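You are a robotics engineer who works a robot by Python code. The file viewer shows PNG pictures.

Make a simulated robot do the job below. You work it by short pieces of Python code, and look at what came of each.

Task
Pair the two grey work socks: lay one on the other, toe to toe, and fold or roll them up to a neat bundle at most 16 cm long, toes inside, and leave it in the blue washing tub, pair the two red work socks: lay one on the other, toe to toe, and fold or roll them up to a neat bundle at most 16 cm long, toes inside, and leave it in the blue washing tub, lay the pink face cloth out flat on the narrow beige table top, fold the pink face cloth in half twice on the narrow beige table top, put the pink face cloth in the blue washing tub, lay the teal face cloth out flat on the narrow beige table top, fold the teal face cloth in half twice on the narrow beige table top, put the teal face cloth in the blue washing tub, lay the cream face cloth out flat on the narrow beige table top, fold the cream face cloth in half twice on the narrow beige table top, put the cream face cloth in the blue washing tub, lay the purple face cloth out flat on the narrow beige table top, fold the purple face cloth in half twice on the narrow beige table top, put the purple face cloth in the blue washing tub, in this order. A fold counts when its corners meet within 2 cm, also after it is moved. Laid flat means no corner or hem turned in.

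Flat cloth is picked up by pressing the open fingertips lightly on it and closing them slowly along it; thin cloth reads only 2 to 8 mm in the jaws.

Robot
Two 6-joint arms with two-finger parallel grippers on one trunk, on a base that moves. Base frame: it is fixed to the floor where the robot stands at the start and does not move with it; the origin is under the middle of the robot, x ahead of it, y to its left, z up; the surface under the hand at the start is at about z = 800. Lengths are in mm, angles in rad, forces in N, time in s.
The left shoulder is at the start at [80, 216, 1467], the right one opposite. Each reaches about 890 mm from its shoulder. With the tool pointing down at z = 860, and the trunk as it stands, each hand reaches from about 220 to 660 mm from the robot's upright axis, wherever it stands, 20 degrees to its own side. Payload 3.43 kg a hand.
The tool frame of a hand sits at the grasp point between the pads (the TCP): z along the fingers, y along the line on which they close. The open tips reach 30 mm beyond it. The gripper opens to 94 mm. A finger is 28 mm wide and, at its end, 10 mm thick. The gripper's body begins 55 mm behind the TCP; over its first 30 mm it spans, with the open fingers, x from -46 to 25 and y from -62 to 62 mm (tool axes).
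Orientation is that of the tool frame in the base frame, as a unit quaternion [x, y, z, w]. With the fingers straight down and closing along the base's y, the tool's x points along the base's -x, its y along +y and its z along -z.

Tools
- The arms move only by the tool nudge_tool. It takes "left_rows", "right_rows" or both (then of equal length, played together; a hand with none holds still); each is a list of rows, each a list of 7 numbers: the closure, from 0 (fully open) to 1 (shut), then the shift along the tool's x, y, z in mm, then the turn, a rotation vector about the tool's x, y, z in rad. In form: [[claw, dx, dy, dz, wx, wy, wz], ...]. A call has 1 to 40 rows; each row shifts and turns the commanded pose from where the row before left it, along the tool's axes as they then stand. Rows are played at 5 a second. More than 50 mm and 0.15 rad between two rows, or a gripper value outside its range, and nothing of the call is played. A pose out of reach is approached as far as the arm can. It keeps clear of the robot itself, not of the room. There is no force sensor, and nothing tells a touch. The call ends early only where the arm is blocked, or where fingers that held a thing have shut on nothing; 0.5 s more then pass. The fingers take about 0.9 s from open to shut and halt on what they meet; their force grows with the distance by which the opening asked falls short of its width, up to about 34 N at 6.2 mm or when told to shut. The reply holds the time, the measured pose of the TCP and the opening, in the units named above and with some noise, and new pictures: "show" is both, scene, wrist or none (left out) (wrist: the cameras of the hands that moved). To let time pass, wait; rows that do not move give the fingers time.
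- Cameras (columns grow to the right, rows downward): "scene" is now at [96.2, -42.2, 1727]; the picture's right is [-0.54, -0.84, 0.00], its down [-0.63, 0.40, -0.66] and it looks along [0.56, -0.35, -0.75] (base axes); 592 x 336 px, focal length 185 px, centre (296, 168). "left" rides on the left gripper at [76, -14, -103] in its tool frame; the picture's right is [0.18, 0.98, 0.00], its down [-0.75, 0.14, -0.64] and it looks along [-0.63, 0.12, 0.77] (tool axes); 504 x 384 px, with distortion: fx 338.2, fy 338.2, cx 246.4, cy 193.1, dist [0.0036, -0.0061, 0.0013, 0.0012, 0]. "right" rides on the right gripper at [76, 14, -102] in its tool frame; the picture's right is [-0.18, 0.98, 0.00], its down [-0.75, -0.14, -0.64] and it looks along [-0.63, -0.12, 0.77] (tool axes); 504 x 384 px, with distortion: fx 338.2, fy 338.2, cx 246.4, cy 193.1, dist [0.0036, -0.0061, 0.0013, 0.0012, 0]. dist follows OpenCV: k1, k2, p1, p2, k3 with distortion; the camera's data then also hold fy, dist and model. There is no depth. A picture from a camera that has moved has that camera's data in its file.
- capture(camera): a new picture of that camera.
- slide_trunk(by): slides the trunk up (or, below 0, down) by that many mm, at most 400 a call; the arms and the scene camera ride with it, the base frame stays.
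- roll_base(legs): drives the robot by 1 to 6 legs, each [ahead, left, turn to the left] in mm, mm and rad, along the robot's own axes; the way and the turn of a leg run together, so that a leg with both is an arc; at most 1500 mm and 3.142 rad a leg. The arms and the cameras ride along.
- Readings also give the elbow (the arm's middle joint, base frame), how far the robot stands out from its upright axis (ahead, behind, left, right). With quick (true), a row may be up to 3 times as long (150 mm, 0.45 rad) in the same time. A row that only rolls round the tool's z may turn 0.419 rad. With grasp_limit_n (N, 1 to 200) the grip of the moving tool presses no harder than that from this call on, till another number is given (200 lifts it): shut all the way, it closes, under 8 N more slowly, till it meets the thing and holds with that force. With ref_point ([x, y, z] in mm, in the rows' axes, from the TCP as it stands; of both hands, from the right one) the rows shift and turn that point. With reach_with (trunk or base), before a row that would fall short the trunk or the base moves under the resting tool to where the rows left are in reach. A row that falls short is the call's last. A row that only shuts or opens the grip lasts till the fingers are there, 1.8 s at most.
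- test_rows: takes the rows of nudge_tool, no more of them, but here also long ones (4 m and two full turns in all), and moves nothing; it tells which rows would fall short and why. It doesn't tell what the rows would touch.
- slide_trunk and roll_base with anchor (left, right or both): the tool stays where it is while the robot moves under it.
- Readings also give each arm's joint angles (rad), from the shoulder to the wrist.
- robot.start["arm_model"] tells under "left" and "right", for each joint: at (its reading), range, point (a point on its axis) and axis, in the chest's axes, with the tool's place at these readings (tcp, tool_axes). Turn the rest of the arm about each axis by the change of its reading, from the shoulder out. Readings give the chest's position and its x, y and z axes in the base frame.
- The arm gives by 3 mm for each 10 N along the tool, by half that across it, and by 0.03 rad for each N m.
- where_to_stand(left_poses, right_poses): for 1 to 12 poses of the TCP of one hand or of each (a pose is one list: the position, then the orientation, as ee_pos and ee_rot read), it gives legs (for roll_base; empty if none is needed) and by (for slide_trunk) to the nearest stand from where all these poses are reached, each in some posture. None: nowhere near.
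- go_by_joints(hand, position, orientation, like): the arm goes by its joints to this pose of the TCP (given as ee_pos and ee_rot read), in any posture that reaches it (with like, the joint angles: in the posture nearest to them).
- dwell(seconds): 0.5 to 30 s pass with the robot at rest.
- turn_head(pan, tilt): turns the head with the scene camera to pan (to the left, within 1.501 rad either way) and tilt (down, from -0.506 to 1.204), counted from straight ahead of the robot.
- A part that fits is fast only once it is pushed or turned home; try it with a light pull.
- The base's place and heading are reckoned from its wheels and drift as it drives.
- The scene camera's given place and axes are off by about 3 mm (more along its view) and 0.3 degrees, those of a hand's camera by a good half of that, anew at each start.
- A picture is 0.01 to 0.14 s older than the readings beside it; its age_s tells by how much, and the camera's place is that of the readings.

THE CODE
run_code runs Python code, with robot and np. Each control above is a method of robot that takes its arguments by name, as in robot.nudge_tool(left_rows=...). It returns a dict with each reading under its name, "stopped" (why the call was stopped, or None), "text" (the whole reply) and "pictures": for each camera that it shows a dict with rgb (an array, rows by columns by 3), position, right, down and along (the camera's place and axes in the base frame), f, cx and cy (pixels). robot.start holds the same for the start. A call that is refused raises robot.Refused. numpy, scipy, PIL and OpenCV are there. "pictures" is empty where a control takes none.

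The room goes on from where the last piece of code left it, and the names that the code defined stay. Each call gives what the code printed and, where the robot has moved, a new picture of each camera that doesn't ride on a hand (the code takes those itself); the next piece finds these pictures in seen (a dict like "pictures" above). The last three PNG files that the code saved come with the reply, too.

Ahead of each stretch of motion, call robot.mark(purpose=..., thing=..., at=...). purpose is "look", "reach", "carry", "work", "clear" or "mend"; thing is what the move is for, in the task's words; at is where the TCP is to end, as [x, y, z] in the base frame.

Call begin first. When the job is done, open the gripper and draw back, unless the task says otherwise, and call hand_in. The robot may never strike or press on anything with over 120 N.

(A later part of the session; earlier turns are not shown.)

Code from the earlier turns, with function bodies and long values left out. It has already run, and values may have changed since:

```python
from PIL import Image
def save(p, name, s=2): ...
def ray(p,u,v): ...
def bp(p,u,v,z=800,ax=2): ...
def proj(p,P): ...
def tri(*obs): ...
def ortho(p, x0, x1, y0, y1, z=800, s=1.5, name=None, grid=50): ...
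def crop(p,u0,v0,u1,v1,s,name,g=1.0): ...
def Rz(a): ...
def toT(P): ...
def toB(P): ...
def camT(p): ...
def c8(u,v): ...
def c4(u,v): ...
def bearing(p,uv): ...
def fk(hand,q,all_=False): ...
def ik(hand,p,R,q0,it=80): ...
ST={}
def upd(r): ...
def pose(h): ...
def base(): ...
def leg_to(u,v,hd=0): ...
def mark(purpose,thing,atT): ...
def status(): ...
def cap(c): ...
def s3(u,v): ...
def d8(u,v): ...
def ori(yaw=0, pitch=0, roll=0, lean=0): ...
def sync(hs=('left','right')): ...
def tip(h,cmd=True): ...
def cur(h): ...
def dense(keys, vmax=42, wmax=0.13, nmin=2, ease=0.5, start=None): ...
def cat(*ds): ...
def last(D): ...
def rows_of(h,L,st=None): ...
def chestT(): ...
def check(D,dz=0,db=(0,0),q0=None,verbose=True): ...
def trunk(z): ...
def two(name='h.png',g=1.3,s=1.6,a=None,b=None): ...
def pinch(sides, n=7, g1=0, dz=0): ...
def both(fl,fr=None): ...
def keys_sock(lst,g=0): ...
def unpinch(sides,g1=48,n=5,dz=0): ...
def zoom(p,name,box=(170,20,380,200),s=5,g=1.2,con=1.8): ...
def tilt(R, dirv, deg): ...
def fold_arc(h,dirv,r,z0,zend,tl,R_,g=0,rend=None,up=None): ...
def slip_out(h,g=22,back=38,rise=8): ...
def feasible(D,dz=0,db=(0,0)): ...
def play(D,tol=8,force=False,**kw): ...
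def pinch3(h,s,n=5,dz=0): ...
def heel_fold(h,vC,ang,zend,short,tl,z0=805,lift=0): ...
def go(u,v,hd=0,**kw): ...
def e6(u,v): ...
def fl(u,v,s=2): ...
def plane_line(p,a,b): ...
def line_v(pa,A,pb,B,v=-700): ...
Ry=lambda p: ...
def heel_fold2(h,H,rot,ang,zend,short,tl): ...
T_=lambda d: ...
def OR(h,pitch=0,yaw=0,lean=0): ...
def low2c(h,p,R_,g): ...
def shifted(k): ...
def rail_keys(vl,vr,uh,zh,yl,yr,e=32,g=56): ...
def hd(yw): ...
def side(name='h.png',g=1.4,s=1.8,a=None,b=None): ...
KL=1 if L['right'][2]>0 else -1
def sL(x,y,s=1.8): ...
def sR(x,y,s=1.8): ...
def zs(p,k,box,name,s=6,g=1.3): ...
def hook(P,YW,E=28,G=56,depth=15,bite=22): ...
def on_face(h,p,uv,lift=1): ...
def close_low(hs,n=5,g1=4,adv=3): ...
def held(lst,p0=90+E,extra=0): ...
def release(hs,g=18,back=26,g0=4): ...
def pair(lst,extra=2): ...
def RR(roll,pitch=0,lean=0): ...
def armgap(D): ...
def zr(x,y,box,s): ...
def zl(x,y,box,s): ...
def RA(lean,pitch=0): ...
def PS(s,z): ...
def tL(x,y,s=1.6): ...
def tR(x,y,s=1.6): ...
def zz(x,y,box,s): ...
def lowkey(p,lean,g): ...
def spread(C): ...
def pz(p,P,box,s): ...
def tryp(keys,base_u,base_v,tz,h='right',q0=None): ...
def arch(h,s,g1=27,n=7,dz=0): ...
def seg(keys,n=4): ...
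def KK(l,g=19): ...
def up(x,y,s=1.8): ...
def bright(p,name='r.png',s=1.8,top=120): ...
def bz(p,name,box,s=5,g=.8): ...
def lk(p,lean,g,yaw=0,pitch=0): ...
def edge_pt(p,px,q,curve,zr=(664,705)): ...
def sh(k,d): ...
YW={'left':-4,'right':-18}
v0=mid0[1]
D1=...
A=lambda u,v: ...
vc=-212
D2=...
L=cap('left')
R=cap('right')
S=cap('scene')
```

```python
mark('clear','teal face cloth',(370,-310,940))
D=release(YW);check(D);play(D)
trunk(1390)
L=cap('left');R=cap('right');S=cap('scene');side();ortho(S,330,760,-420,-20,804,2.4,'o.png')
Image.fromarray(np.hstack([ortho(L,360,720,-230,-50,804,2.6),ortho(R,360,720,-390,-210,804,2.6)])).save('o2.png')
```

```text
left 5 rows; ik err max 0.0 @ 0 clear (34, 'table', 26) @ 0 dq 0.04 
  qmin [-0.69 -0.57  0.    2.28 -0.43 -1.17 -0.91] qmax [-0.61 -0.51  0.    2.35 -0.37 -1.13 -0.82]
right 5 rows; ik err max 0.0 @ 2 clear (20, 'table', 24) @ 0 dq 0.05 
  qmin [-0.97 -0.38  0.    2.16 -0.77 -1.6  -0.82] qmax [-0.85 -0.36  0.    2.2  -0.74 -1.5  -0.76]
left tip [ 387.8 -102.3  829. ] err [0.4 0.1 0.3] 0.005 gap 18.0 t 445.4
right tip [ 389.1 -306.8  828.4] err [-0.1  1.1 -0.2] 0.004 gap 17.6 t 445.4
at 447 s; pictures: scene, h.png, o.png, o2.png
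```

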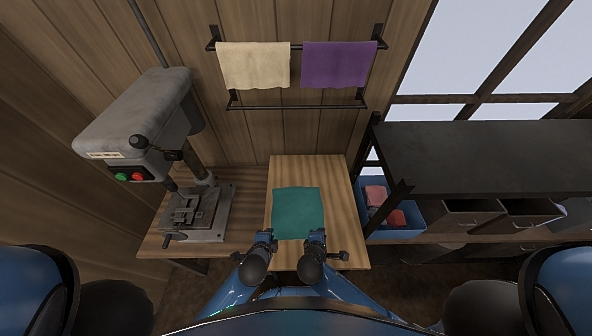

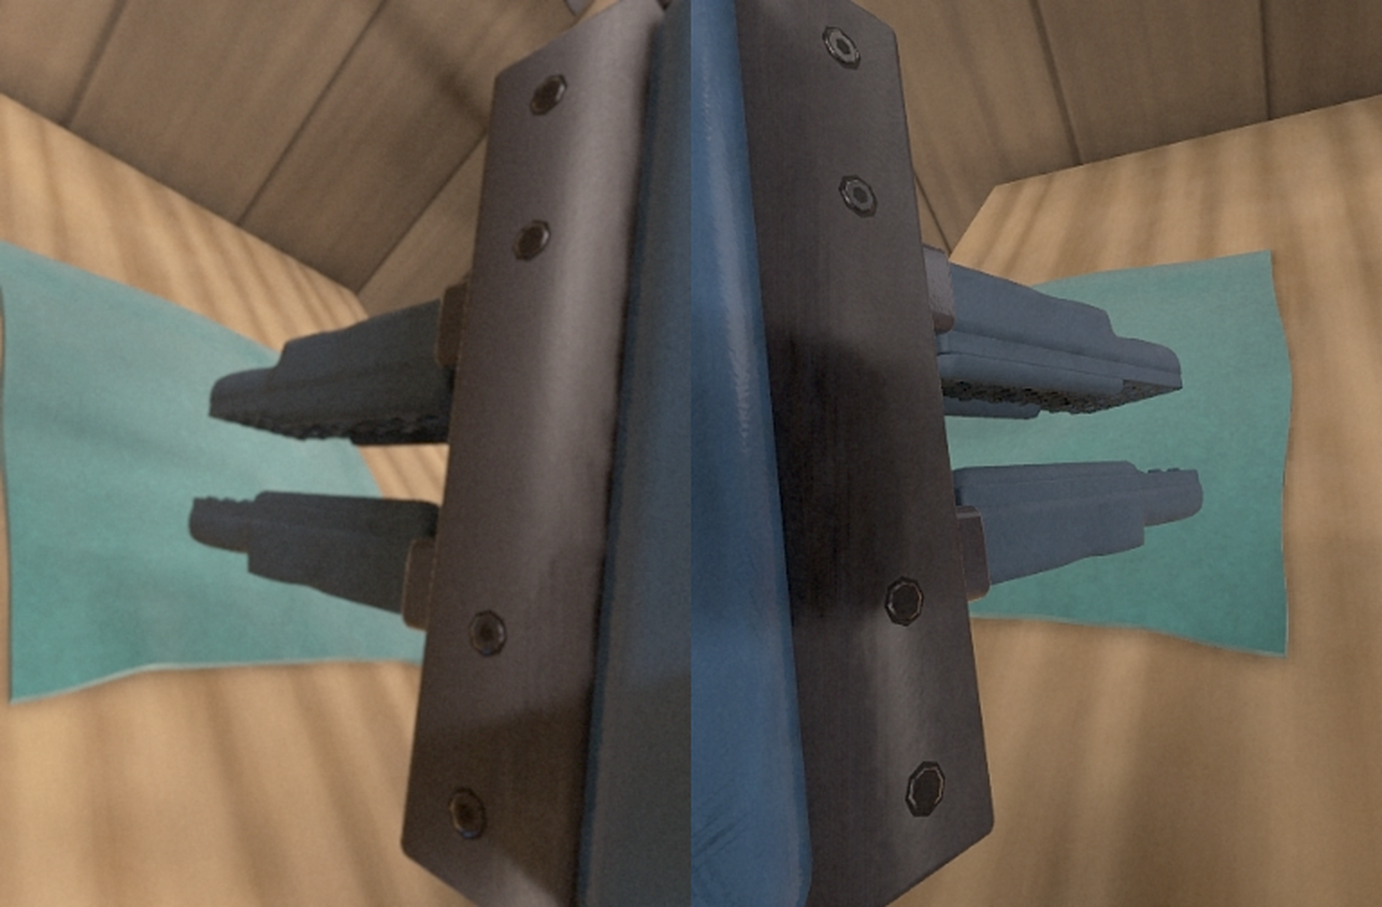

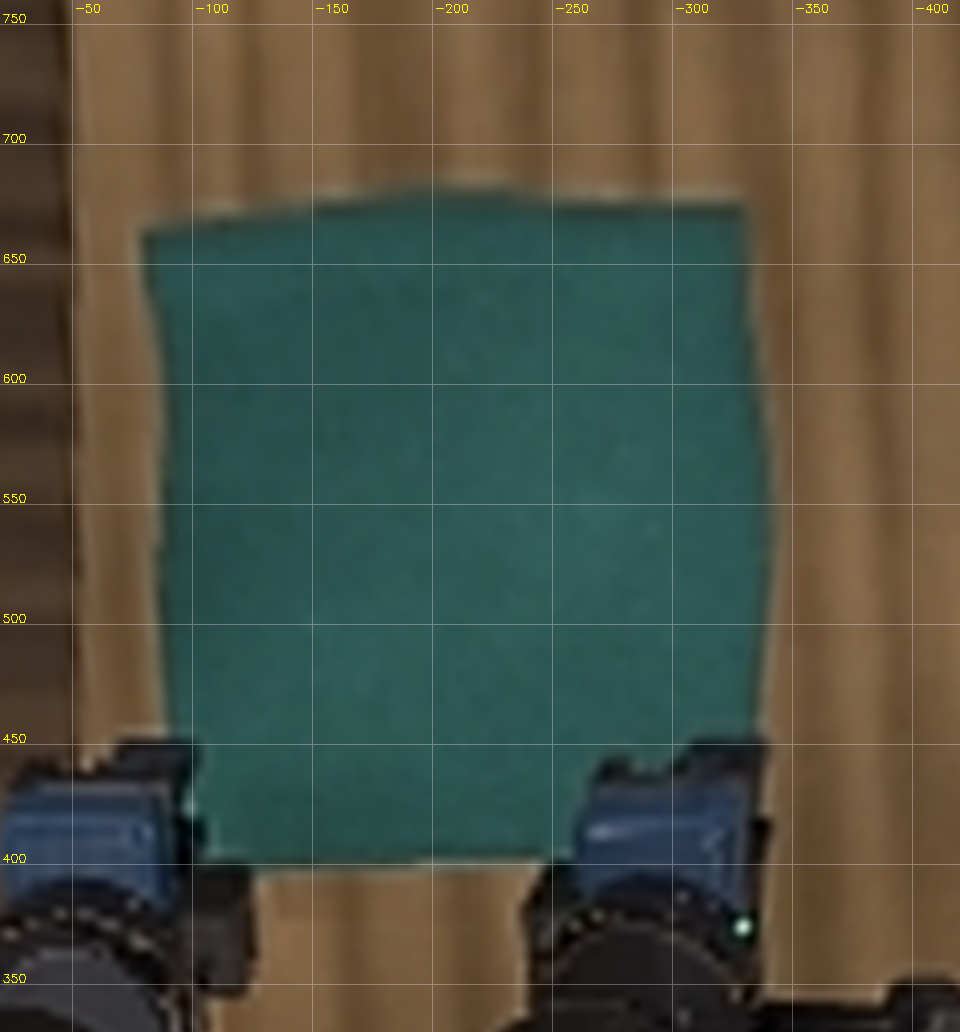

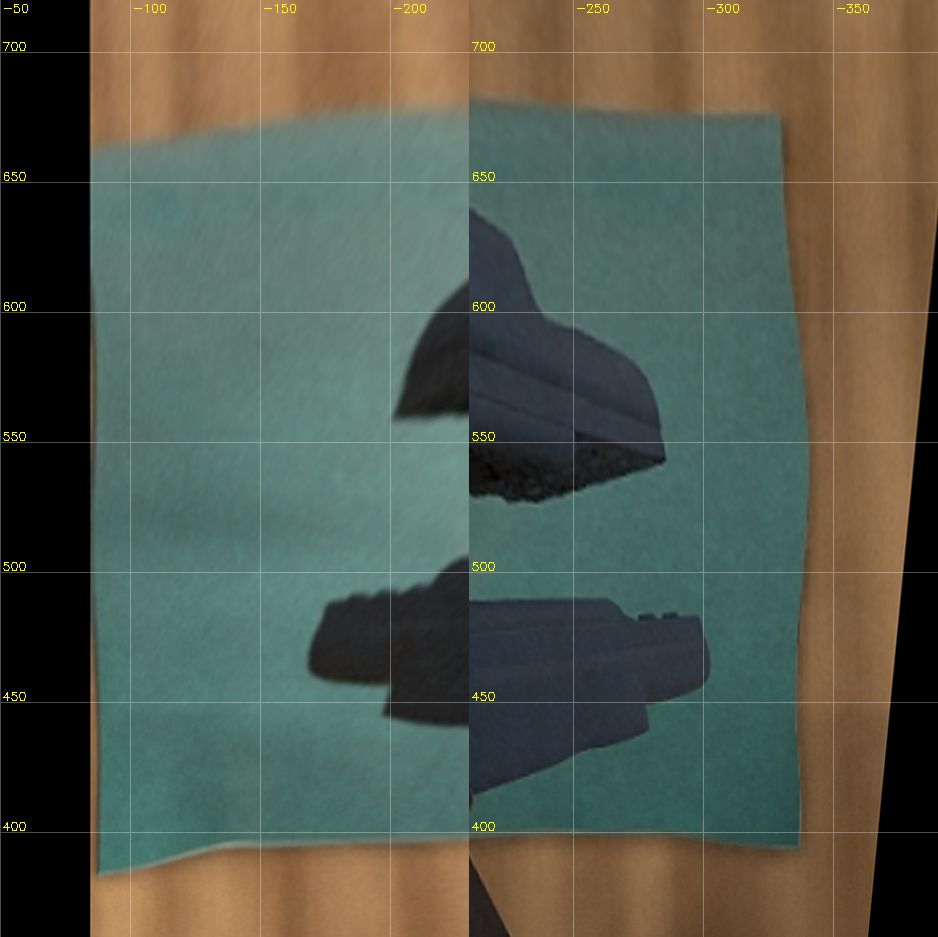

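```python
C0=dict(NL=(384,-87),NR=(394,-337),FL=(663,-78),FR=(676,-329))
cl=np.array([524.6+2,-110,799.2]);cr=np.array([534+2,-313,800.4]);OL,ORr=OR('left',0,2),OR('right',0,2);g=50
mark('reach','teal face cloth',cr+[0,0,30])
D=dense({'left':[(cl+(-8,0,30),OR('left',3,2),g),(cl+(0,0,10),OL,g),(cl,OL,g)],'right':[(cr+(-8,0,30),OR('right',3,2),g),(cr+(0,0,10),ORr,g),(cr,ORr,g)]},vmax=[38,20,9]);check(D);print(armgap(D));play(D)
La=cap('left');Ra=cap('right');Sa=cap('scene')
play(pinch({'left':0,'right':0},n=7,dz=.3))
L=cap('left');R=cap('right');S=cap('scene');side('h0.png',a=La,b=Ra);side()
Image.fromarray(np.hstack([ortho(L,380,700,-230,-50,804,3),ortho(R,380,700,-390,-210,804,3)])).save('o.png')
```

```text
left 11 rows; ik err max 0.0 @ 0 clear (82, 'table', 20) @ 10 dq 0.16 
  qmin [-0.61 -0.5   0.    1.45 -0.34 -1.72 -1.25] qmax [-0.28  0.21  0.    2.32 -0.   -1.24 -0.93]
right 11 rows; ik err max 0.0 @ 3 clear (83, 'table', 20) @ 10 dq 0.19 
  qmin [-0.85 -0.35  0.    1.42 -0.67 -1.72 -1.36] qmax [-0.25  0.23  0.    2.2   0.   -1.57 -0.86]
(65, 0)
left tip [ 526.6 -110.7  803.6] err [ 0.1 -0.6  4.4] 0.005 gap 49.7 t 450.0
right tip [ 535.8 -313.4  803.9] err [-0.2 -0.4  3.5] 0.003 gap 47.9 t 450.0
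left tip [ 526.6 -111.   803.8] err [ 0.  -1.   4.3] 0.005 gap 6.5 t 458.2
right tip [ 535.  -313.2  804. ] err [-0.9 -0.   3.3] 0.008 gap 7.6 t 458.2
at 458 s; pictures: scene, h0.png, h.png, o.png
```

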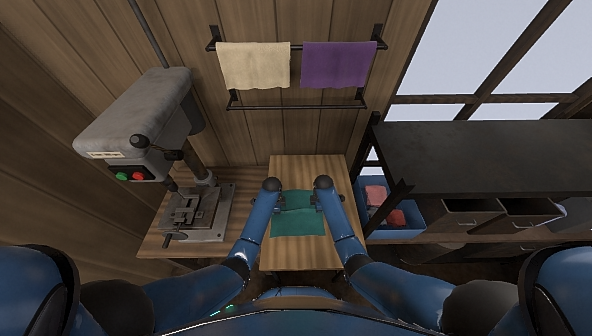

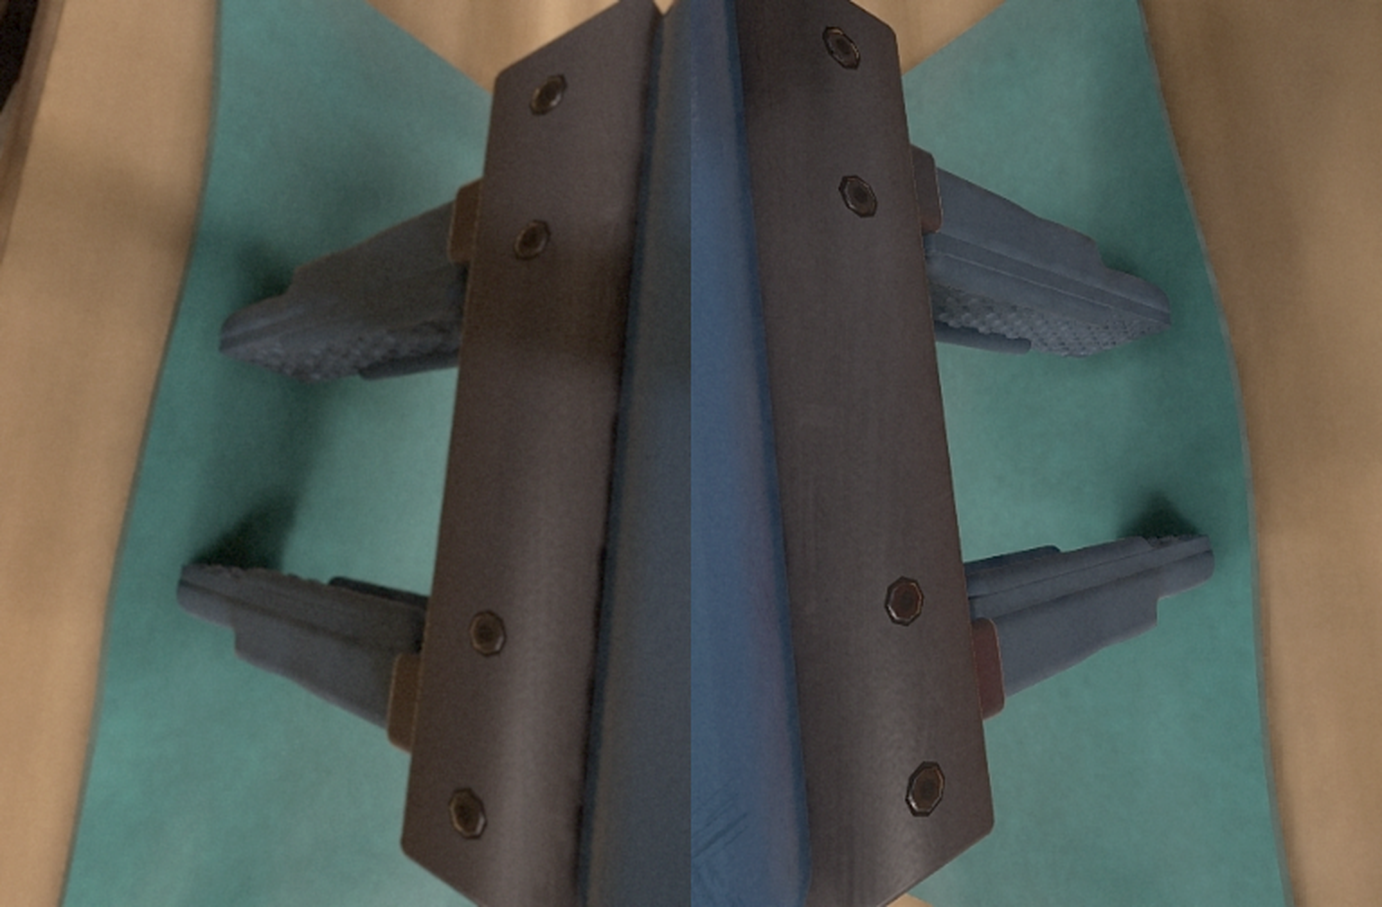

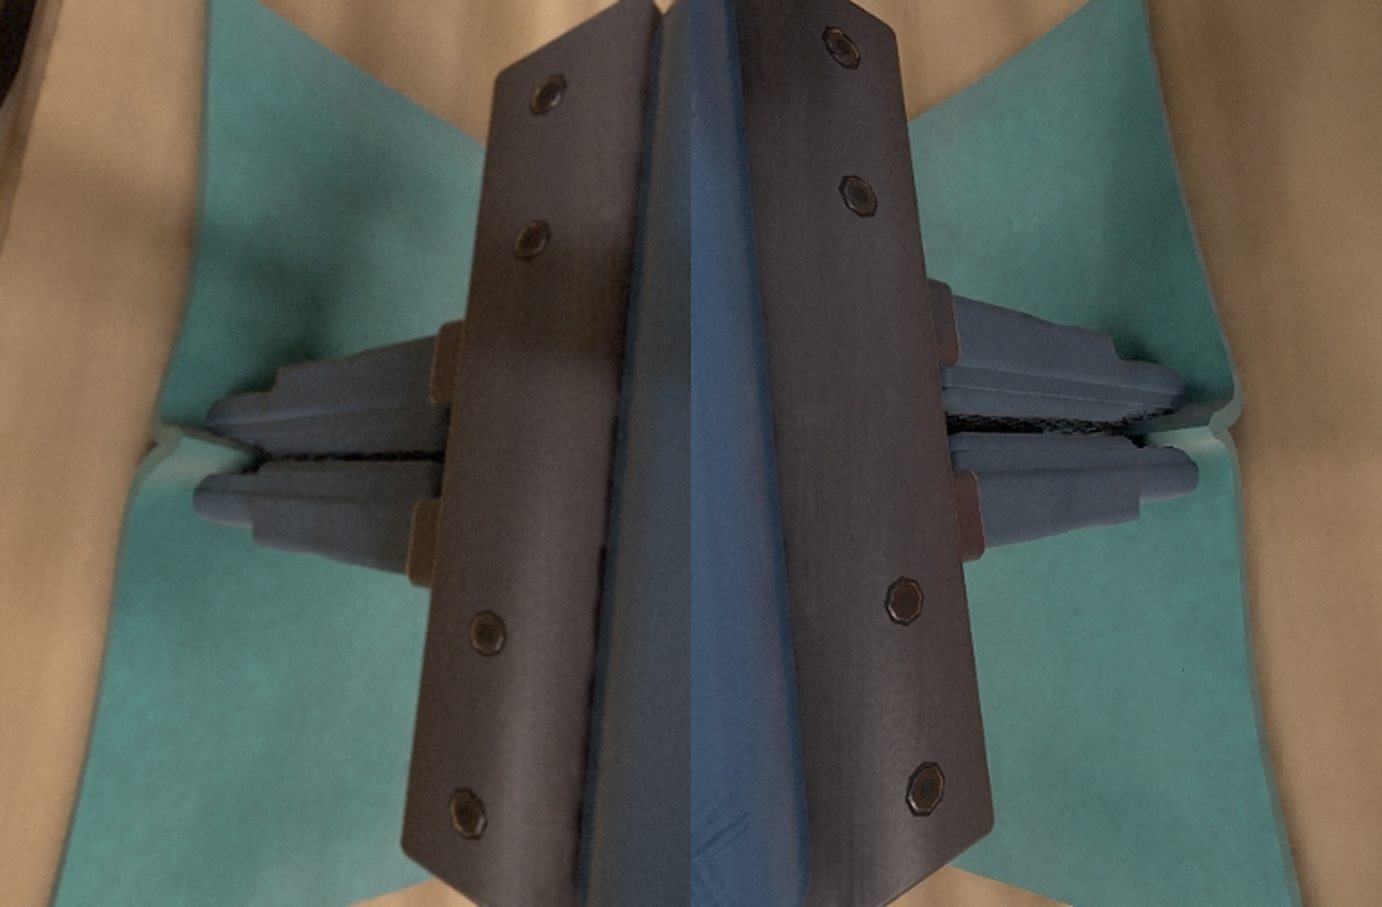

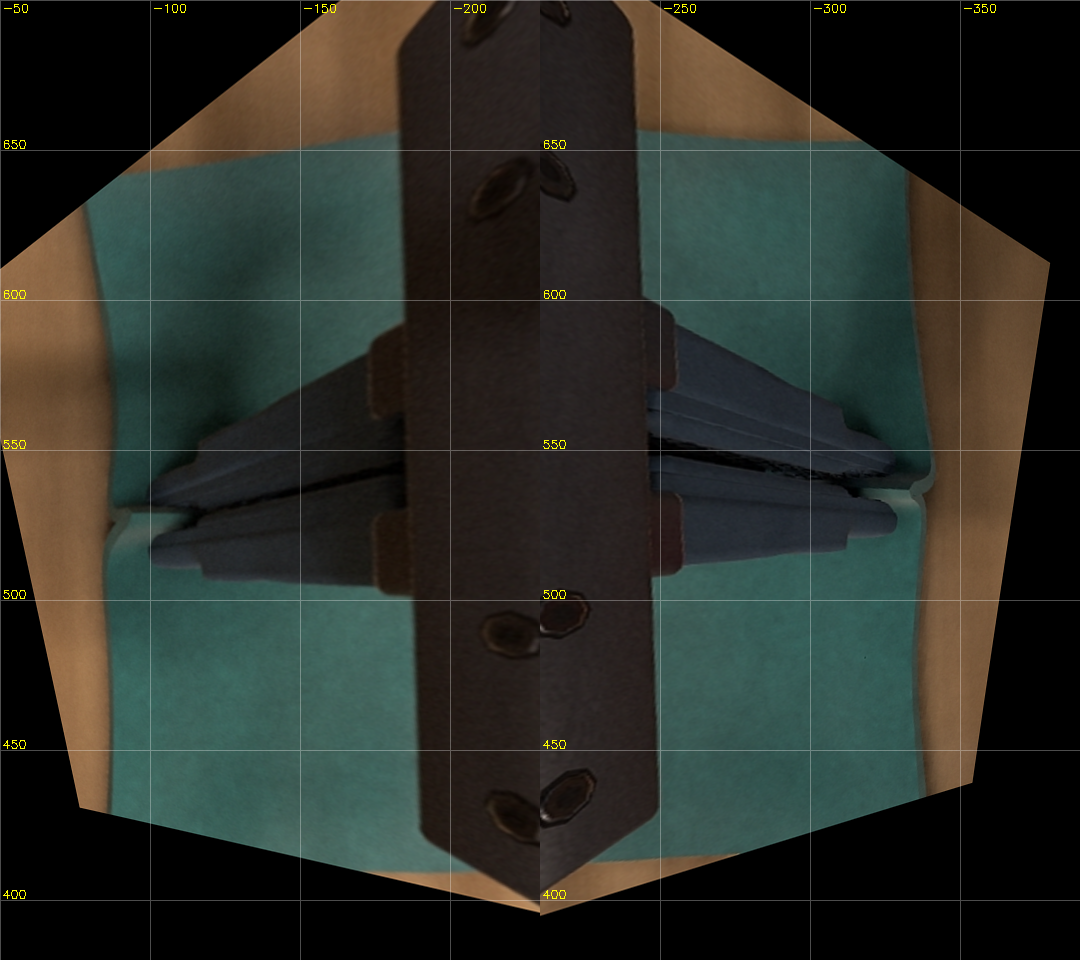

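```python
Image.fromarray(np.hstack([ortho(Sa,370,700,-370,-50,804,2.2),ortho(S,370,700,-370,-50,804,2.2)])).save('o.png')
Image.fromarray(np.hstack([ortho(La,380,700,-230,-50,804,3),ortho(Ra,380,700,-390,-210,804,3)])).save('o2.png')
zs(L,KL,(50,200,190,310),'z.png',8,1.4)
```

```text
at 458 s; pictures: o.png, o2.png, z.png
```

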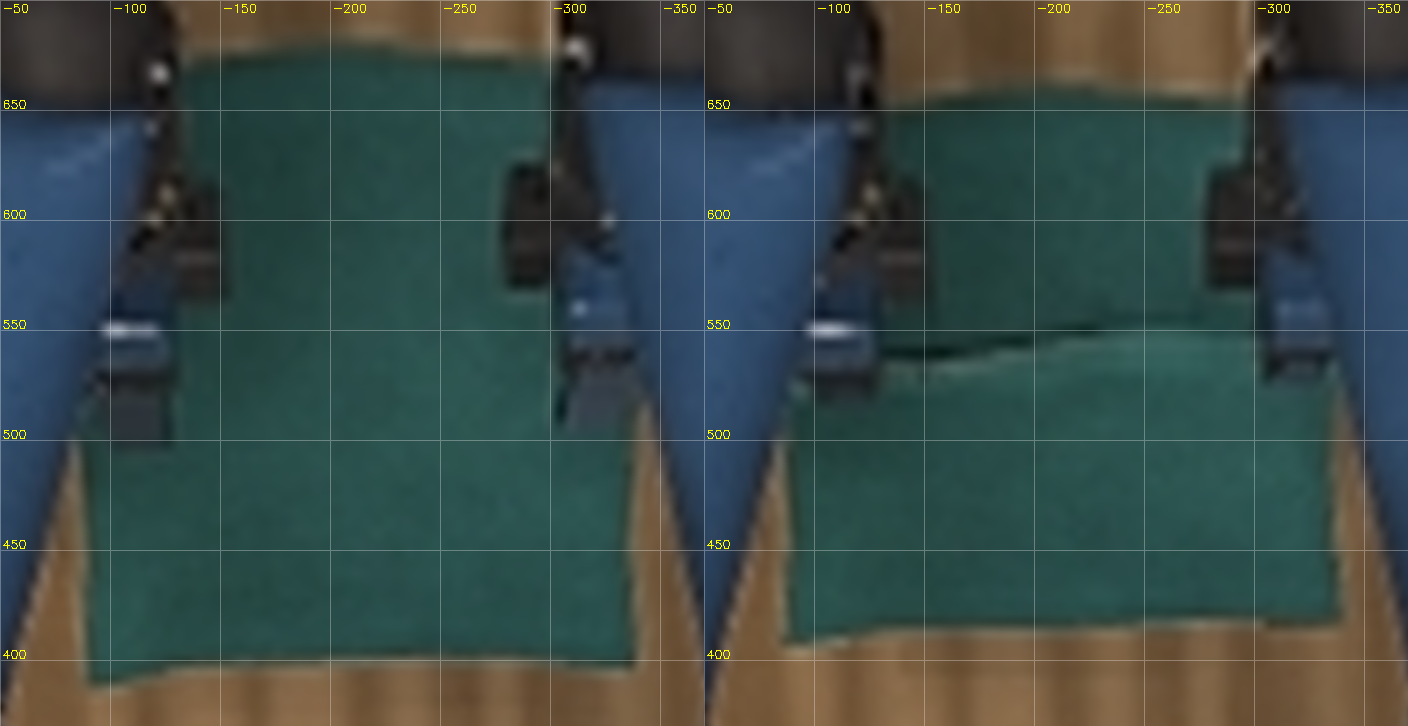

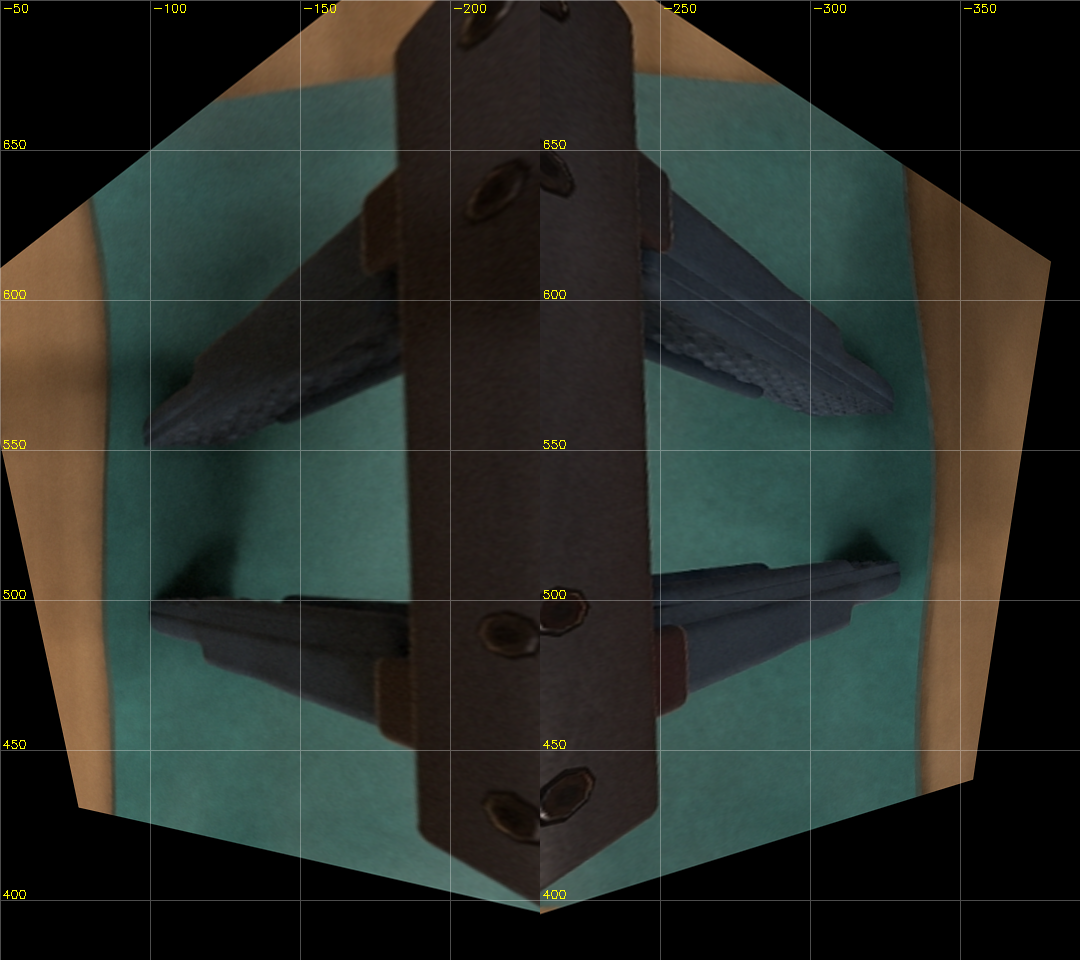

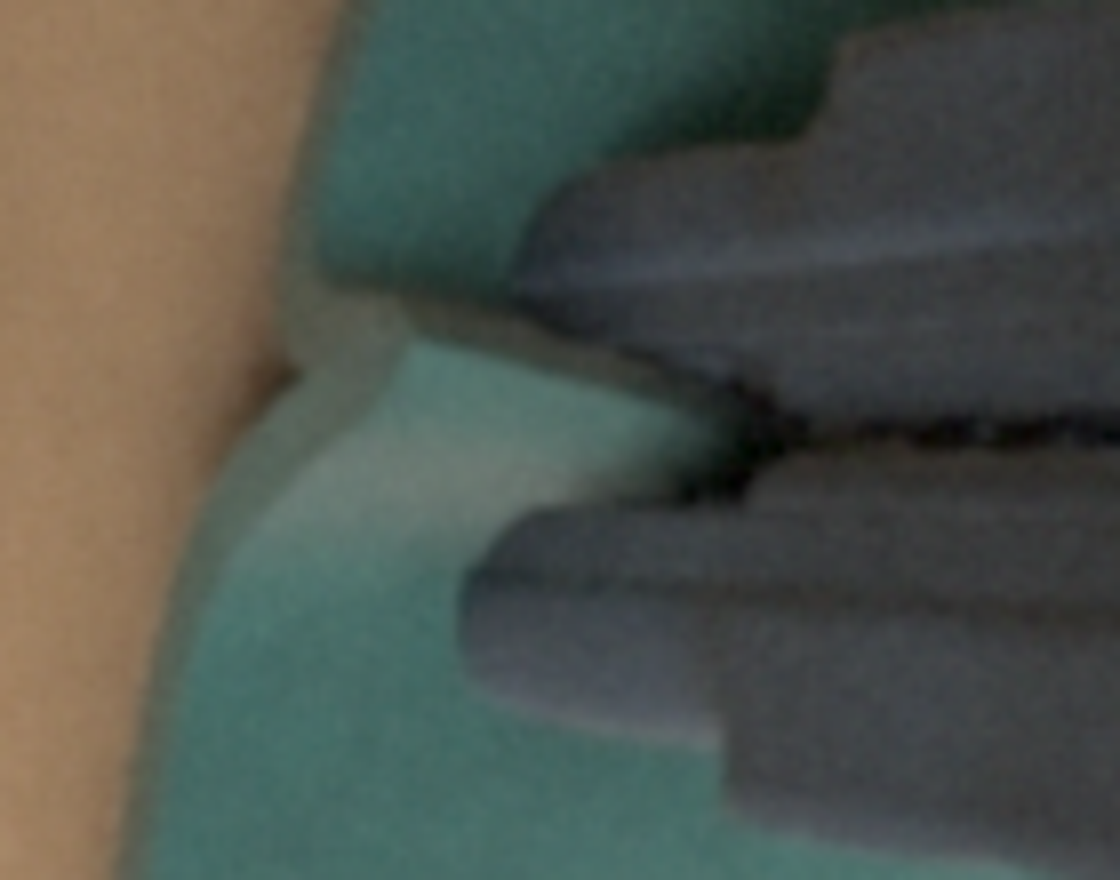

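```python
tl_,tr_=tip('left'),tip('right');sp=np.linalg.norm((tl_-tr_)[:2])+2
def pair2(lst):
    K={'left':[],'right':[]}
    for u,vl,z,pt,yw in lst:
        d_=np.array([np.sin(np.radians(yw)),-np.cos(np.radians(yw)),0]);c=np.array([u,vl,z])+d_*sp/2*[0,1,0]
        K['left'].append((c-d_*sp/2+[0,0,-.6],OR('left',pt,yw),0));K['right'].append((c+d_*sp/2+[0,0,.6],OR('right',pt,yw),0))
    return K
vl=-53
D1=dense(pair2([(552,-104,850,3,2.4),(580,-75,920,10,1.5),(596,vl,948,14,1)]),vmax=28);check(D1)
D2=dense(pair2([(588,vl,924,17,1),(562,vl,908,24,1),(505,vl,858,35,1),(468,vl,826,41,1),(450,vl,814,42,1)]),vmax=[20,22,28,24,14],start=last(D1));q=check(cat(D1,D2))
for ln in(-38,-48,-55,-62):
    k=lk((545,-44,780),ln,60,1);print(ln,k[0].round());check({'left':[k]},q0={'left':[0,0,0,1.6,0,-1.5,0]})
for ln in(40,50,55):
    print(ln);check({'left':[(np.array([545,-255,822.]),ori(lean=ln),0)]},q0={'left':[0,0,0,1.6,0,-1.5,0]})
```

```text
left 8 rows; ik err max 0.0 @ 1 clear (94, 'table', 26) @ 0 dq 0.06 
  qmin [-0.27  0.22  0.    1.47 -0.04 -1.84 -1.42] qmax [-0.14  0.28  0.    1.8  -0.   -1.68 -1.26]
right 8 rows; ik err max 0.0 @ 1 clear (95, 'table', 30) @ 0 dq 0.05 
  qmin [-0.36  0.24  0.    1.44 -0.08 -1.82 -1.36] qmax [-0.25  0.36  0.    1.69 -0.   -1.67 -1.26]
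left 19 rows; ik err max 0.0 @ 15 clear (33, 'table', 20) @ 18 dq 0.14 
  qmin [-0.35 -0.45  0.    1.47 -0.33 -1.84 -1.42] qmax [-0.14  0.28  0.    2.   -0.   -0.83 -1.07]
right 19 rows; ik err max 0.0 @ 15 clear (34, 'table', 24) @ 18 dq 0.12 
  qmin [-0.72 -0.3   0.    1.44 -0.53 -1.82 -1.36] qmax [-0.25  0.36  0.    1.89 -0.   -1.01 -0.71]
-38 [545. -68. 798.]
left 1 rows; ik err max 0.0 @ 0 clear (16, 'drilltab', 17) @ 0 dq 0 
  qmin [ 0.16  0.25  0.    1.24  0.66 -1.59 -0.16] qmax [ 0.16  0.25  0.    1.24  0.66 -1.59 -0.16]
-48 [545. -64. 802.]
left 1 rows; ik err max 0.0 @ 0 clear (-18, 'drilltab', 17) @ 0 dq 0 
  qmin [ 0.23  0.28  0.    1.1   0.81 -1.6  -0.28] qmax [ 0.23  0.28  0.    1.1   0.81 -1.6  -0.28]
-55 [545. -61. 805.]
left 1 rows; ik err max 0.0 @ 0 clear (-38, 'drilltab', 17) @ 0 dq 0 
  qmin [ 0.28  0.33  0.    0.97  0.92 -1.62 -0.37] qmax [ 0.28  0.33  0.    0.97  0.92 -1.62 -0.37]
-62 [545. -58. 806.]
left 1 rows; ik err max 0.0 @ 0 clear (-47, 'drilltab', 16) @ 0 dq 0 
  qmin [ 0.32  0.39  0.    0.8   1.01 -1.63 -0.48] qmax [ 0.32  0.39  0.    0.8   1.01 -1.63 -0.48]
40
left 1 rows; ik err max 33.8 @ 0 clear (45, 'table', 20) @ 0 dq 0 
  qmin [-0.76  0.91  0.    0.18 -0.47 -1.6   0.87] qmax [-0.76  0.91  0.    0.18 -0.47 -1.6   0.87]
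50
left 1 rows; ik err max 64.4 @ 0 clear (27, 'table', 20) @ 0 dq 0 
  qmin [-0.8   0.89  0.    0.18 -0.53 -1.72  0.91] qmax [-0.8   0.89  0.    0.18 -0.53 -1.72  0.91]
55
left 1 rows; ik err max 80.5 @ 0 clear (18, 'table', 26) @ 0 dq 0 
  qmin [-0.81  0.88  0.    0.18 -0.56 -1.78  0.92] qmax [-0.81  0.88  0.    0.18 -0.56 -1.78  0.92]
at 458 s; pictures: none, as the robot has not moved
```

```python
for U in(545,510,490):
  for dz in(0,-40,-80):
    ks=[lk((U,-44,780),-38,60,1),(np.array([U,-90,880.]),ori(lean=-15),0),(np.array([U,-160,915.]),ori(lean=10),0),(np.array([U,-225,880.]),ori(lean=35),0),(np.array([U,-255,822.]),ori(lean=50),0),(np.array([U,-290,850.]),ori(lean=50),0)]
    print(U,dz,end=' ');check({'left':seg(ks,3)},q0={'left':[0,0,0,1.6,0,-1.5,0]},dz=dz)
print(chestT()[0], ST['left_elbow'])
```

```text
545 0 left 16 rows; ik err max 72.6 @ 15 clear (16, 'drilltab', 17) @ 0 dq 0.57 
  qmin [-0.83  0.22  0.    0.26 -0.54 -2.   -0.16] qmax [ 0.16  0.91  0.    1.64  0.66 -1.59  0.88]
545 -40 left 16 rows; ik err max 53.3 @ 15 clear (16, 'drilltab', 17) @ 0 dq 0.6 
  qmin [-0.83  0.22  0.    0.1  -0.54 -2.01 -0.08] qmax [ 0.16  1.03  0.    1.73  0.66 -1.69  0.92]
545 -80 left 16 rows; ik err max 63.7 @ 6 clear (16, 'drilltab', 17) @ 0 dq 0.37 
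  qmin [-0.83  0.23  0.    0.36 -0.58 -2.01 -0.  ] qmax [ 0.16  0.95  0.    1.8   0.67 -1.79  0.81]
510 0 left 16 rows; ik err max 53.6 @ 15 clear (16, 'drilltab', 17) @ 0 dq 0.6 
  qmin [-0.87  0.12  0.    0.12 -0.51 -2.01 -0.15] qmax [ 0.17  0.95  0.    1.77  0.65 -1.62  0.97]
510 -40 left 16 rows; ik err max 46.0 @ 6 clear (16, 'drilltab', 17) @ 0 dq 0.53 
  qmin [-0.87  0.12  0.    0.03 -0.54 -2.01 -0.07] qmax [ 0.17  1.04  0.    1.85  0.66 -1.72  0.97]
510 -80 left 16 rows; ik err max 82.1 @ 6 clear (16, 'drilltab', 17) @ 0 dq 0.49 
  qmin [-0.87  0.13  0.    0.28 -0.59 -2.01  0.01] qmax [ 0.17  0.95  0.    1.93  0.68 -1.82  0.86]
490 0 left 16 rows; ik err max 42.9 @ 15 clear (16, 'drilltab', 17) @ 0 dq 0.6 
  qmin [-0.9   0.06  0.    0.25 -0.51 -2.01 -0.15] qmax [ 0.18  0.86  0.    1.84  0.65 -1.64  0.94]
490 -40 left 16 rows; ik err max 54.3 @ 6 clear (16, 'drilltab', 17) @ 0 dq 0.6 
  qmin [-0.9   0.07  0.    0.12 -0.54 -2.01 -0.07] qmax [ 0.18  0.99  0.    1.92  0.66 -1.74  0.96]
490 -80 left 16 rows; ik err max 92.2 @ 6 clear (12, 'post', 17) @ 15 dq 0.37 
  qmin [-0.9   0.08  0.    0.17 -0.59 -2.01  0.01] qmax [ 0.18  1.02  0.    2.    0.68 -1.84  0.92]
[  30.16696675 -205.8948618  1390.5       ] [211.0, -70.0, 1044.0]
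at 458 s; pictures: none, as the robot has not moved
```

```python
for U,pt,dz,dv,le in[(510,20,0,0,45),(510,25,-40,0,45),(510,25,-60,0,50),(490,20,-40,0,45),(510,10,0,-100,50),(510,15,-30,-80,50),(510,20,-60,-60,50),(510,20,-90,-60,50)]:
    ks=[lk((U,-44,780),-38,60,1,pt),(np.array([U,-90,880.]),ori(lean=-15,pitch=pt),0),(np.array([U,-160,905.]),ori(lean=10,pitch=pt),0),(np.array([U,-225,880.]),ori(lean=35,pitch=pt),0),(np.array([U,-255,822.]),ori(lean=le,pitch=pt),0),(np.array([U-10,-280,845.]),ori(lean=le,pitch=pt),0)]
    print(U,pt,dz,dv,le,end=' ');check({'left':seg(ks,3)},q0={'left':[0,0,0,1.6,0,-1.5,0]},dz=dz,db=(0,dv))
```

```text
510 20 0 0 45 left 16 rows; ik err max 0.0 @ 8 clear (26, 'drilltab', 17) @ 0 dq 0.31 
  qmin [-0.96 -0.11  0.    0.62 -0.74 -1.83 -0.17] qmax [ 0.18  0.64  0.    1.98  0.71 -1.28  0.87]
510 25 -40 0 45 left 16 rows; ik err max 0.0 @ 12 clear (23, 'table', 26) @ 12 dq 0.2 
  qmin [-0.99 -0.16  0.    0.97 -0.82 -1.87 -0.09] qmax [ 0.18  0.52  0.    2.11  0.7  -1.27  0.73]
510 25 -60 0 50 left 16 rows; ik err max 0.0 @ 9 clear (15, 'table', 26) @ 12 dq 0.25 
  qmin [-1.   -0.15  0.    0.93 -0.88 -1.91 -0.05] qmax [ 0.18  0.56  0.    2.15  0.69 -1.32  0.69]
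490 20 -40 0 45 left 16 rows; ik err max 0.0 @ 12 clear (26, 'drilltab', 17) @ 0 dq 0.21 
  qmin [-0.99 -0.16  0.    0.97 -0.76 -1.96 -0.09] qmax [ 0.19  0.53  0.    2.13  0.69 -1.39  0.74]
510 10 0 -100 50 left 16 rows; ik err max 0.0 @ 2 clear (15, 'post', 17) @ 15 dq 0.27 
  qmin [-0.81  0.04  0.    0.86 -0.75 -1.92 -0.36] qmax [ 0.44  0.48  0.    1.94  0.67 -1.62  0.69]
510 15 -30 -80 50 left 16 rows; ik err max 0.0 @ 2 clear (18, 'post', 17) @ 15 dq 0.23 
  qmin [-0.86 -0.01  0.    1.02 -0.81 -1.94 -0.27] qmax [ 0.4   0.45  0.    2.04  0.7  -1.59  0.63]
510 20 -60 -60 50 left 16 rows; ik err max 0.0 @ 6 clear (18, 'table', 26) @ 12 dq 0.2 
  qmin [-0.91 -0.07  0.    1.14 -0.87 -1.95 -0.18] qmax [ 0.36  0.43  0.    2.15  0.72 -1.54  0.57]
510 20 -90 -60 50 left 16 rows; ik err max 2.8 @ 9 clear (18, 'table', 26) @ 12 dq 0.2 
  qmin [-0.91 -0.05  0.    1.25 -0.9  -2.01 -0.12] qmax [ 0.36  0.43  0.    2.21  0.72 -1.61  0.49]
at 458 s; pictures: none, as the robot has not moved
```

```python
vl=-53
D1=dense(pair2([(540,-106,850,3,2.4),(554,-80,920,10,1.5),(562,vl,948,14,1)]),vmax=28);check(D1)
D2=dense(pair2([(555,vl,924,17,1),(527,vl,908,24,1),(470,vl,858,35,1),(433,vl,826,41,1),(415,vl,814,42,1)]),vmax=[20,22,28,24,14],start=last(D1));q=check(cat(D1,D2))
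mark('work','teal face cloth',(395,-258,836))
play(D1);L=cap('left');R=cap('right');S=cap('scene');side();crop(S,240,150,350,260,8,'c.png',1.3)
```

```text
left 7 rows; ik err max 0.0 @ 1 clear (96, 'table', 26) @ 0 dq 0.09 
  qmin [-0.28  0.19  0.    1.49 -0.05 -1.87 -1.41] qmax [-0.16  0.21  0.    1.92 -0.   -1.69 -1.25]
right 7 rows; ik err max 0.0 @ 1 clear (97, 'table', 30) @ 0 dq 0.09 
  qmin [-0.39  0.23  0.    1.46 -0.09 -1.86 -1.36] qmax [-0.25  0.28  0.    1.81 -0.   -1.68 -1.24]
left 18 rows; ik err max 0.0 @ 14 clear (33, 'table', 20) @ 17 dq 0.15 
  qmin [-0.42 -0.53  0.    1.49 -0.4  -1.87 -1.41] qmax [-0.16  0.21  0.    2.08 -0.   -0.82 -0.95]
right 18 rows; ik err max 0.0 @ 14 clear (34, 'table', 24) @ 17 dq 0.12 
  qmin [-0.82 -0.37  0.    1.46 -0.59 -1.86 -1.36] qmax [-0.25  0.28  0.    1.97 -0.   -1.05 -0.6 ]
left tip [559.9 -53.4 946.6] err [-0.3 -0.2 -0.8] 0.008 gap 5.8 t 460.2
right tip [ 563.4 -257.6  948.7] err [-0.3  0.6  0.1] 0.003 gap 6.5 t 460.2
at 460 s; pictures: scene, h.png, c.png
```

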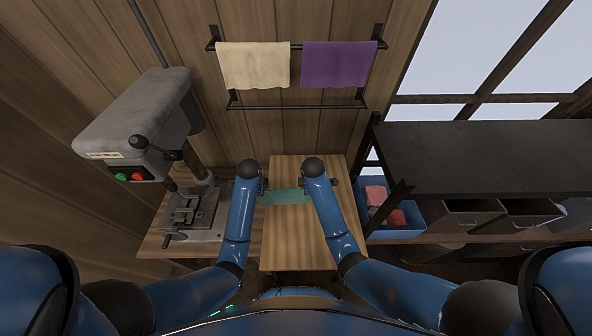

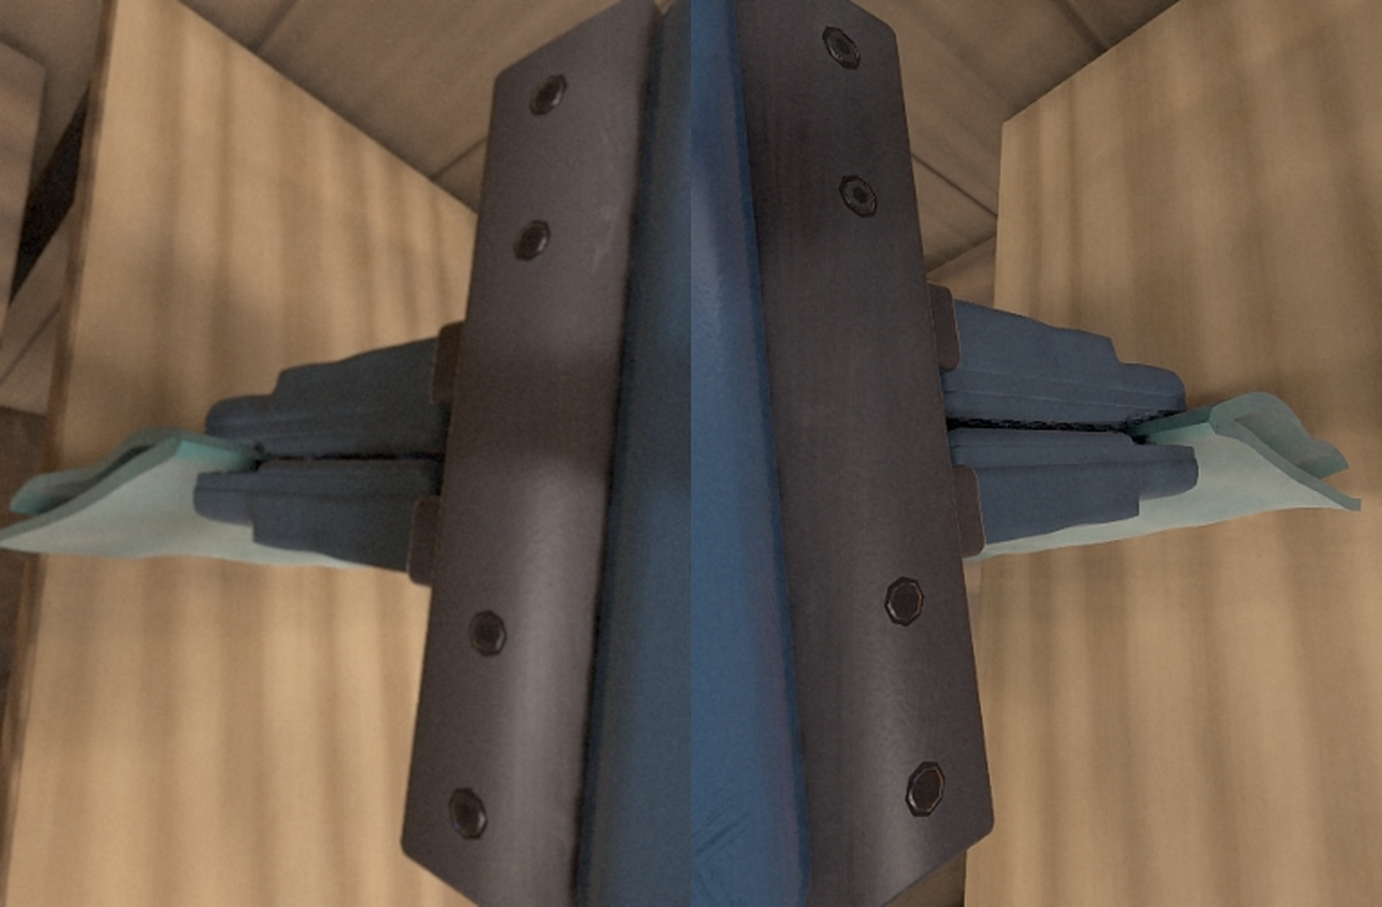

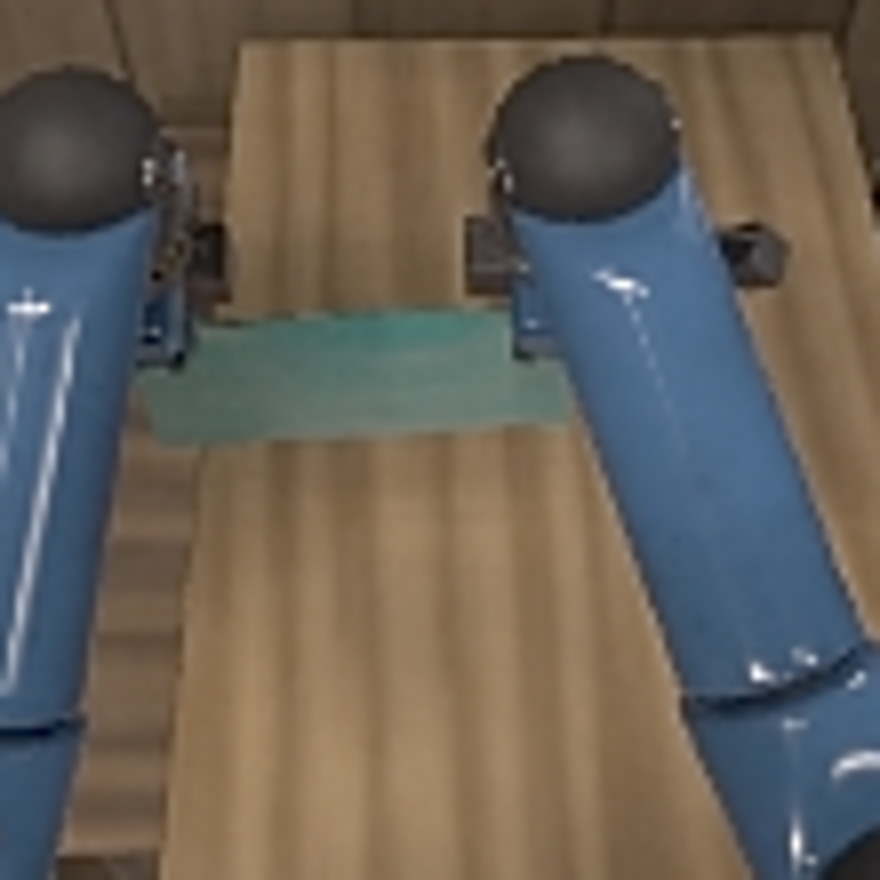

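```python
D2=dense(pair2([(555,vl,925,17,1),(527,vl,909,24,1),(470,vl,858,35,1),(433,vl,826,41,1),(415,vl,814,42,1)]),vmax=[20,22,28,24,14])
play(D2);L=cap('left');R=cap('right');S=cap('scene');side();ortho(S,340,620,-340,20,808,2.6,'o.png')
Image.fromarray(np.hstack([ortho(L,380,600,-180,0,808,3),ortho(R,380,600,-330,-150,808,3)])).save('o2.png')
```

```text
left tip [412.6 -54.  812.9] err [-0.6 -0.8 -0.5] 0.005 gap 5.8 t 465.5
right tip [ 416.3 -258.4  814.8] err [-0.5 -0.2  0.2] 0.008 gap 6.5 t 465.5
at 465 s; pictures: scene, h.png, o.png, o2.png
```

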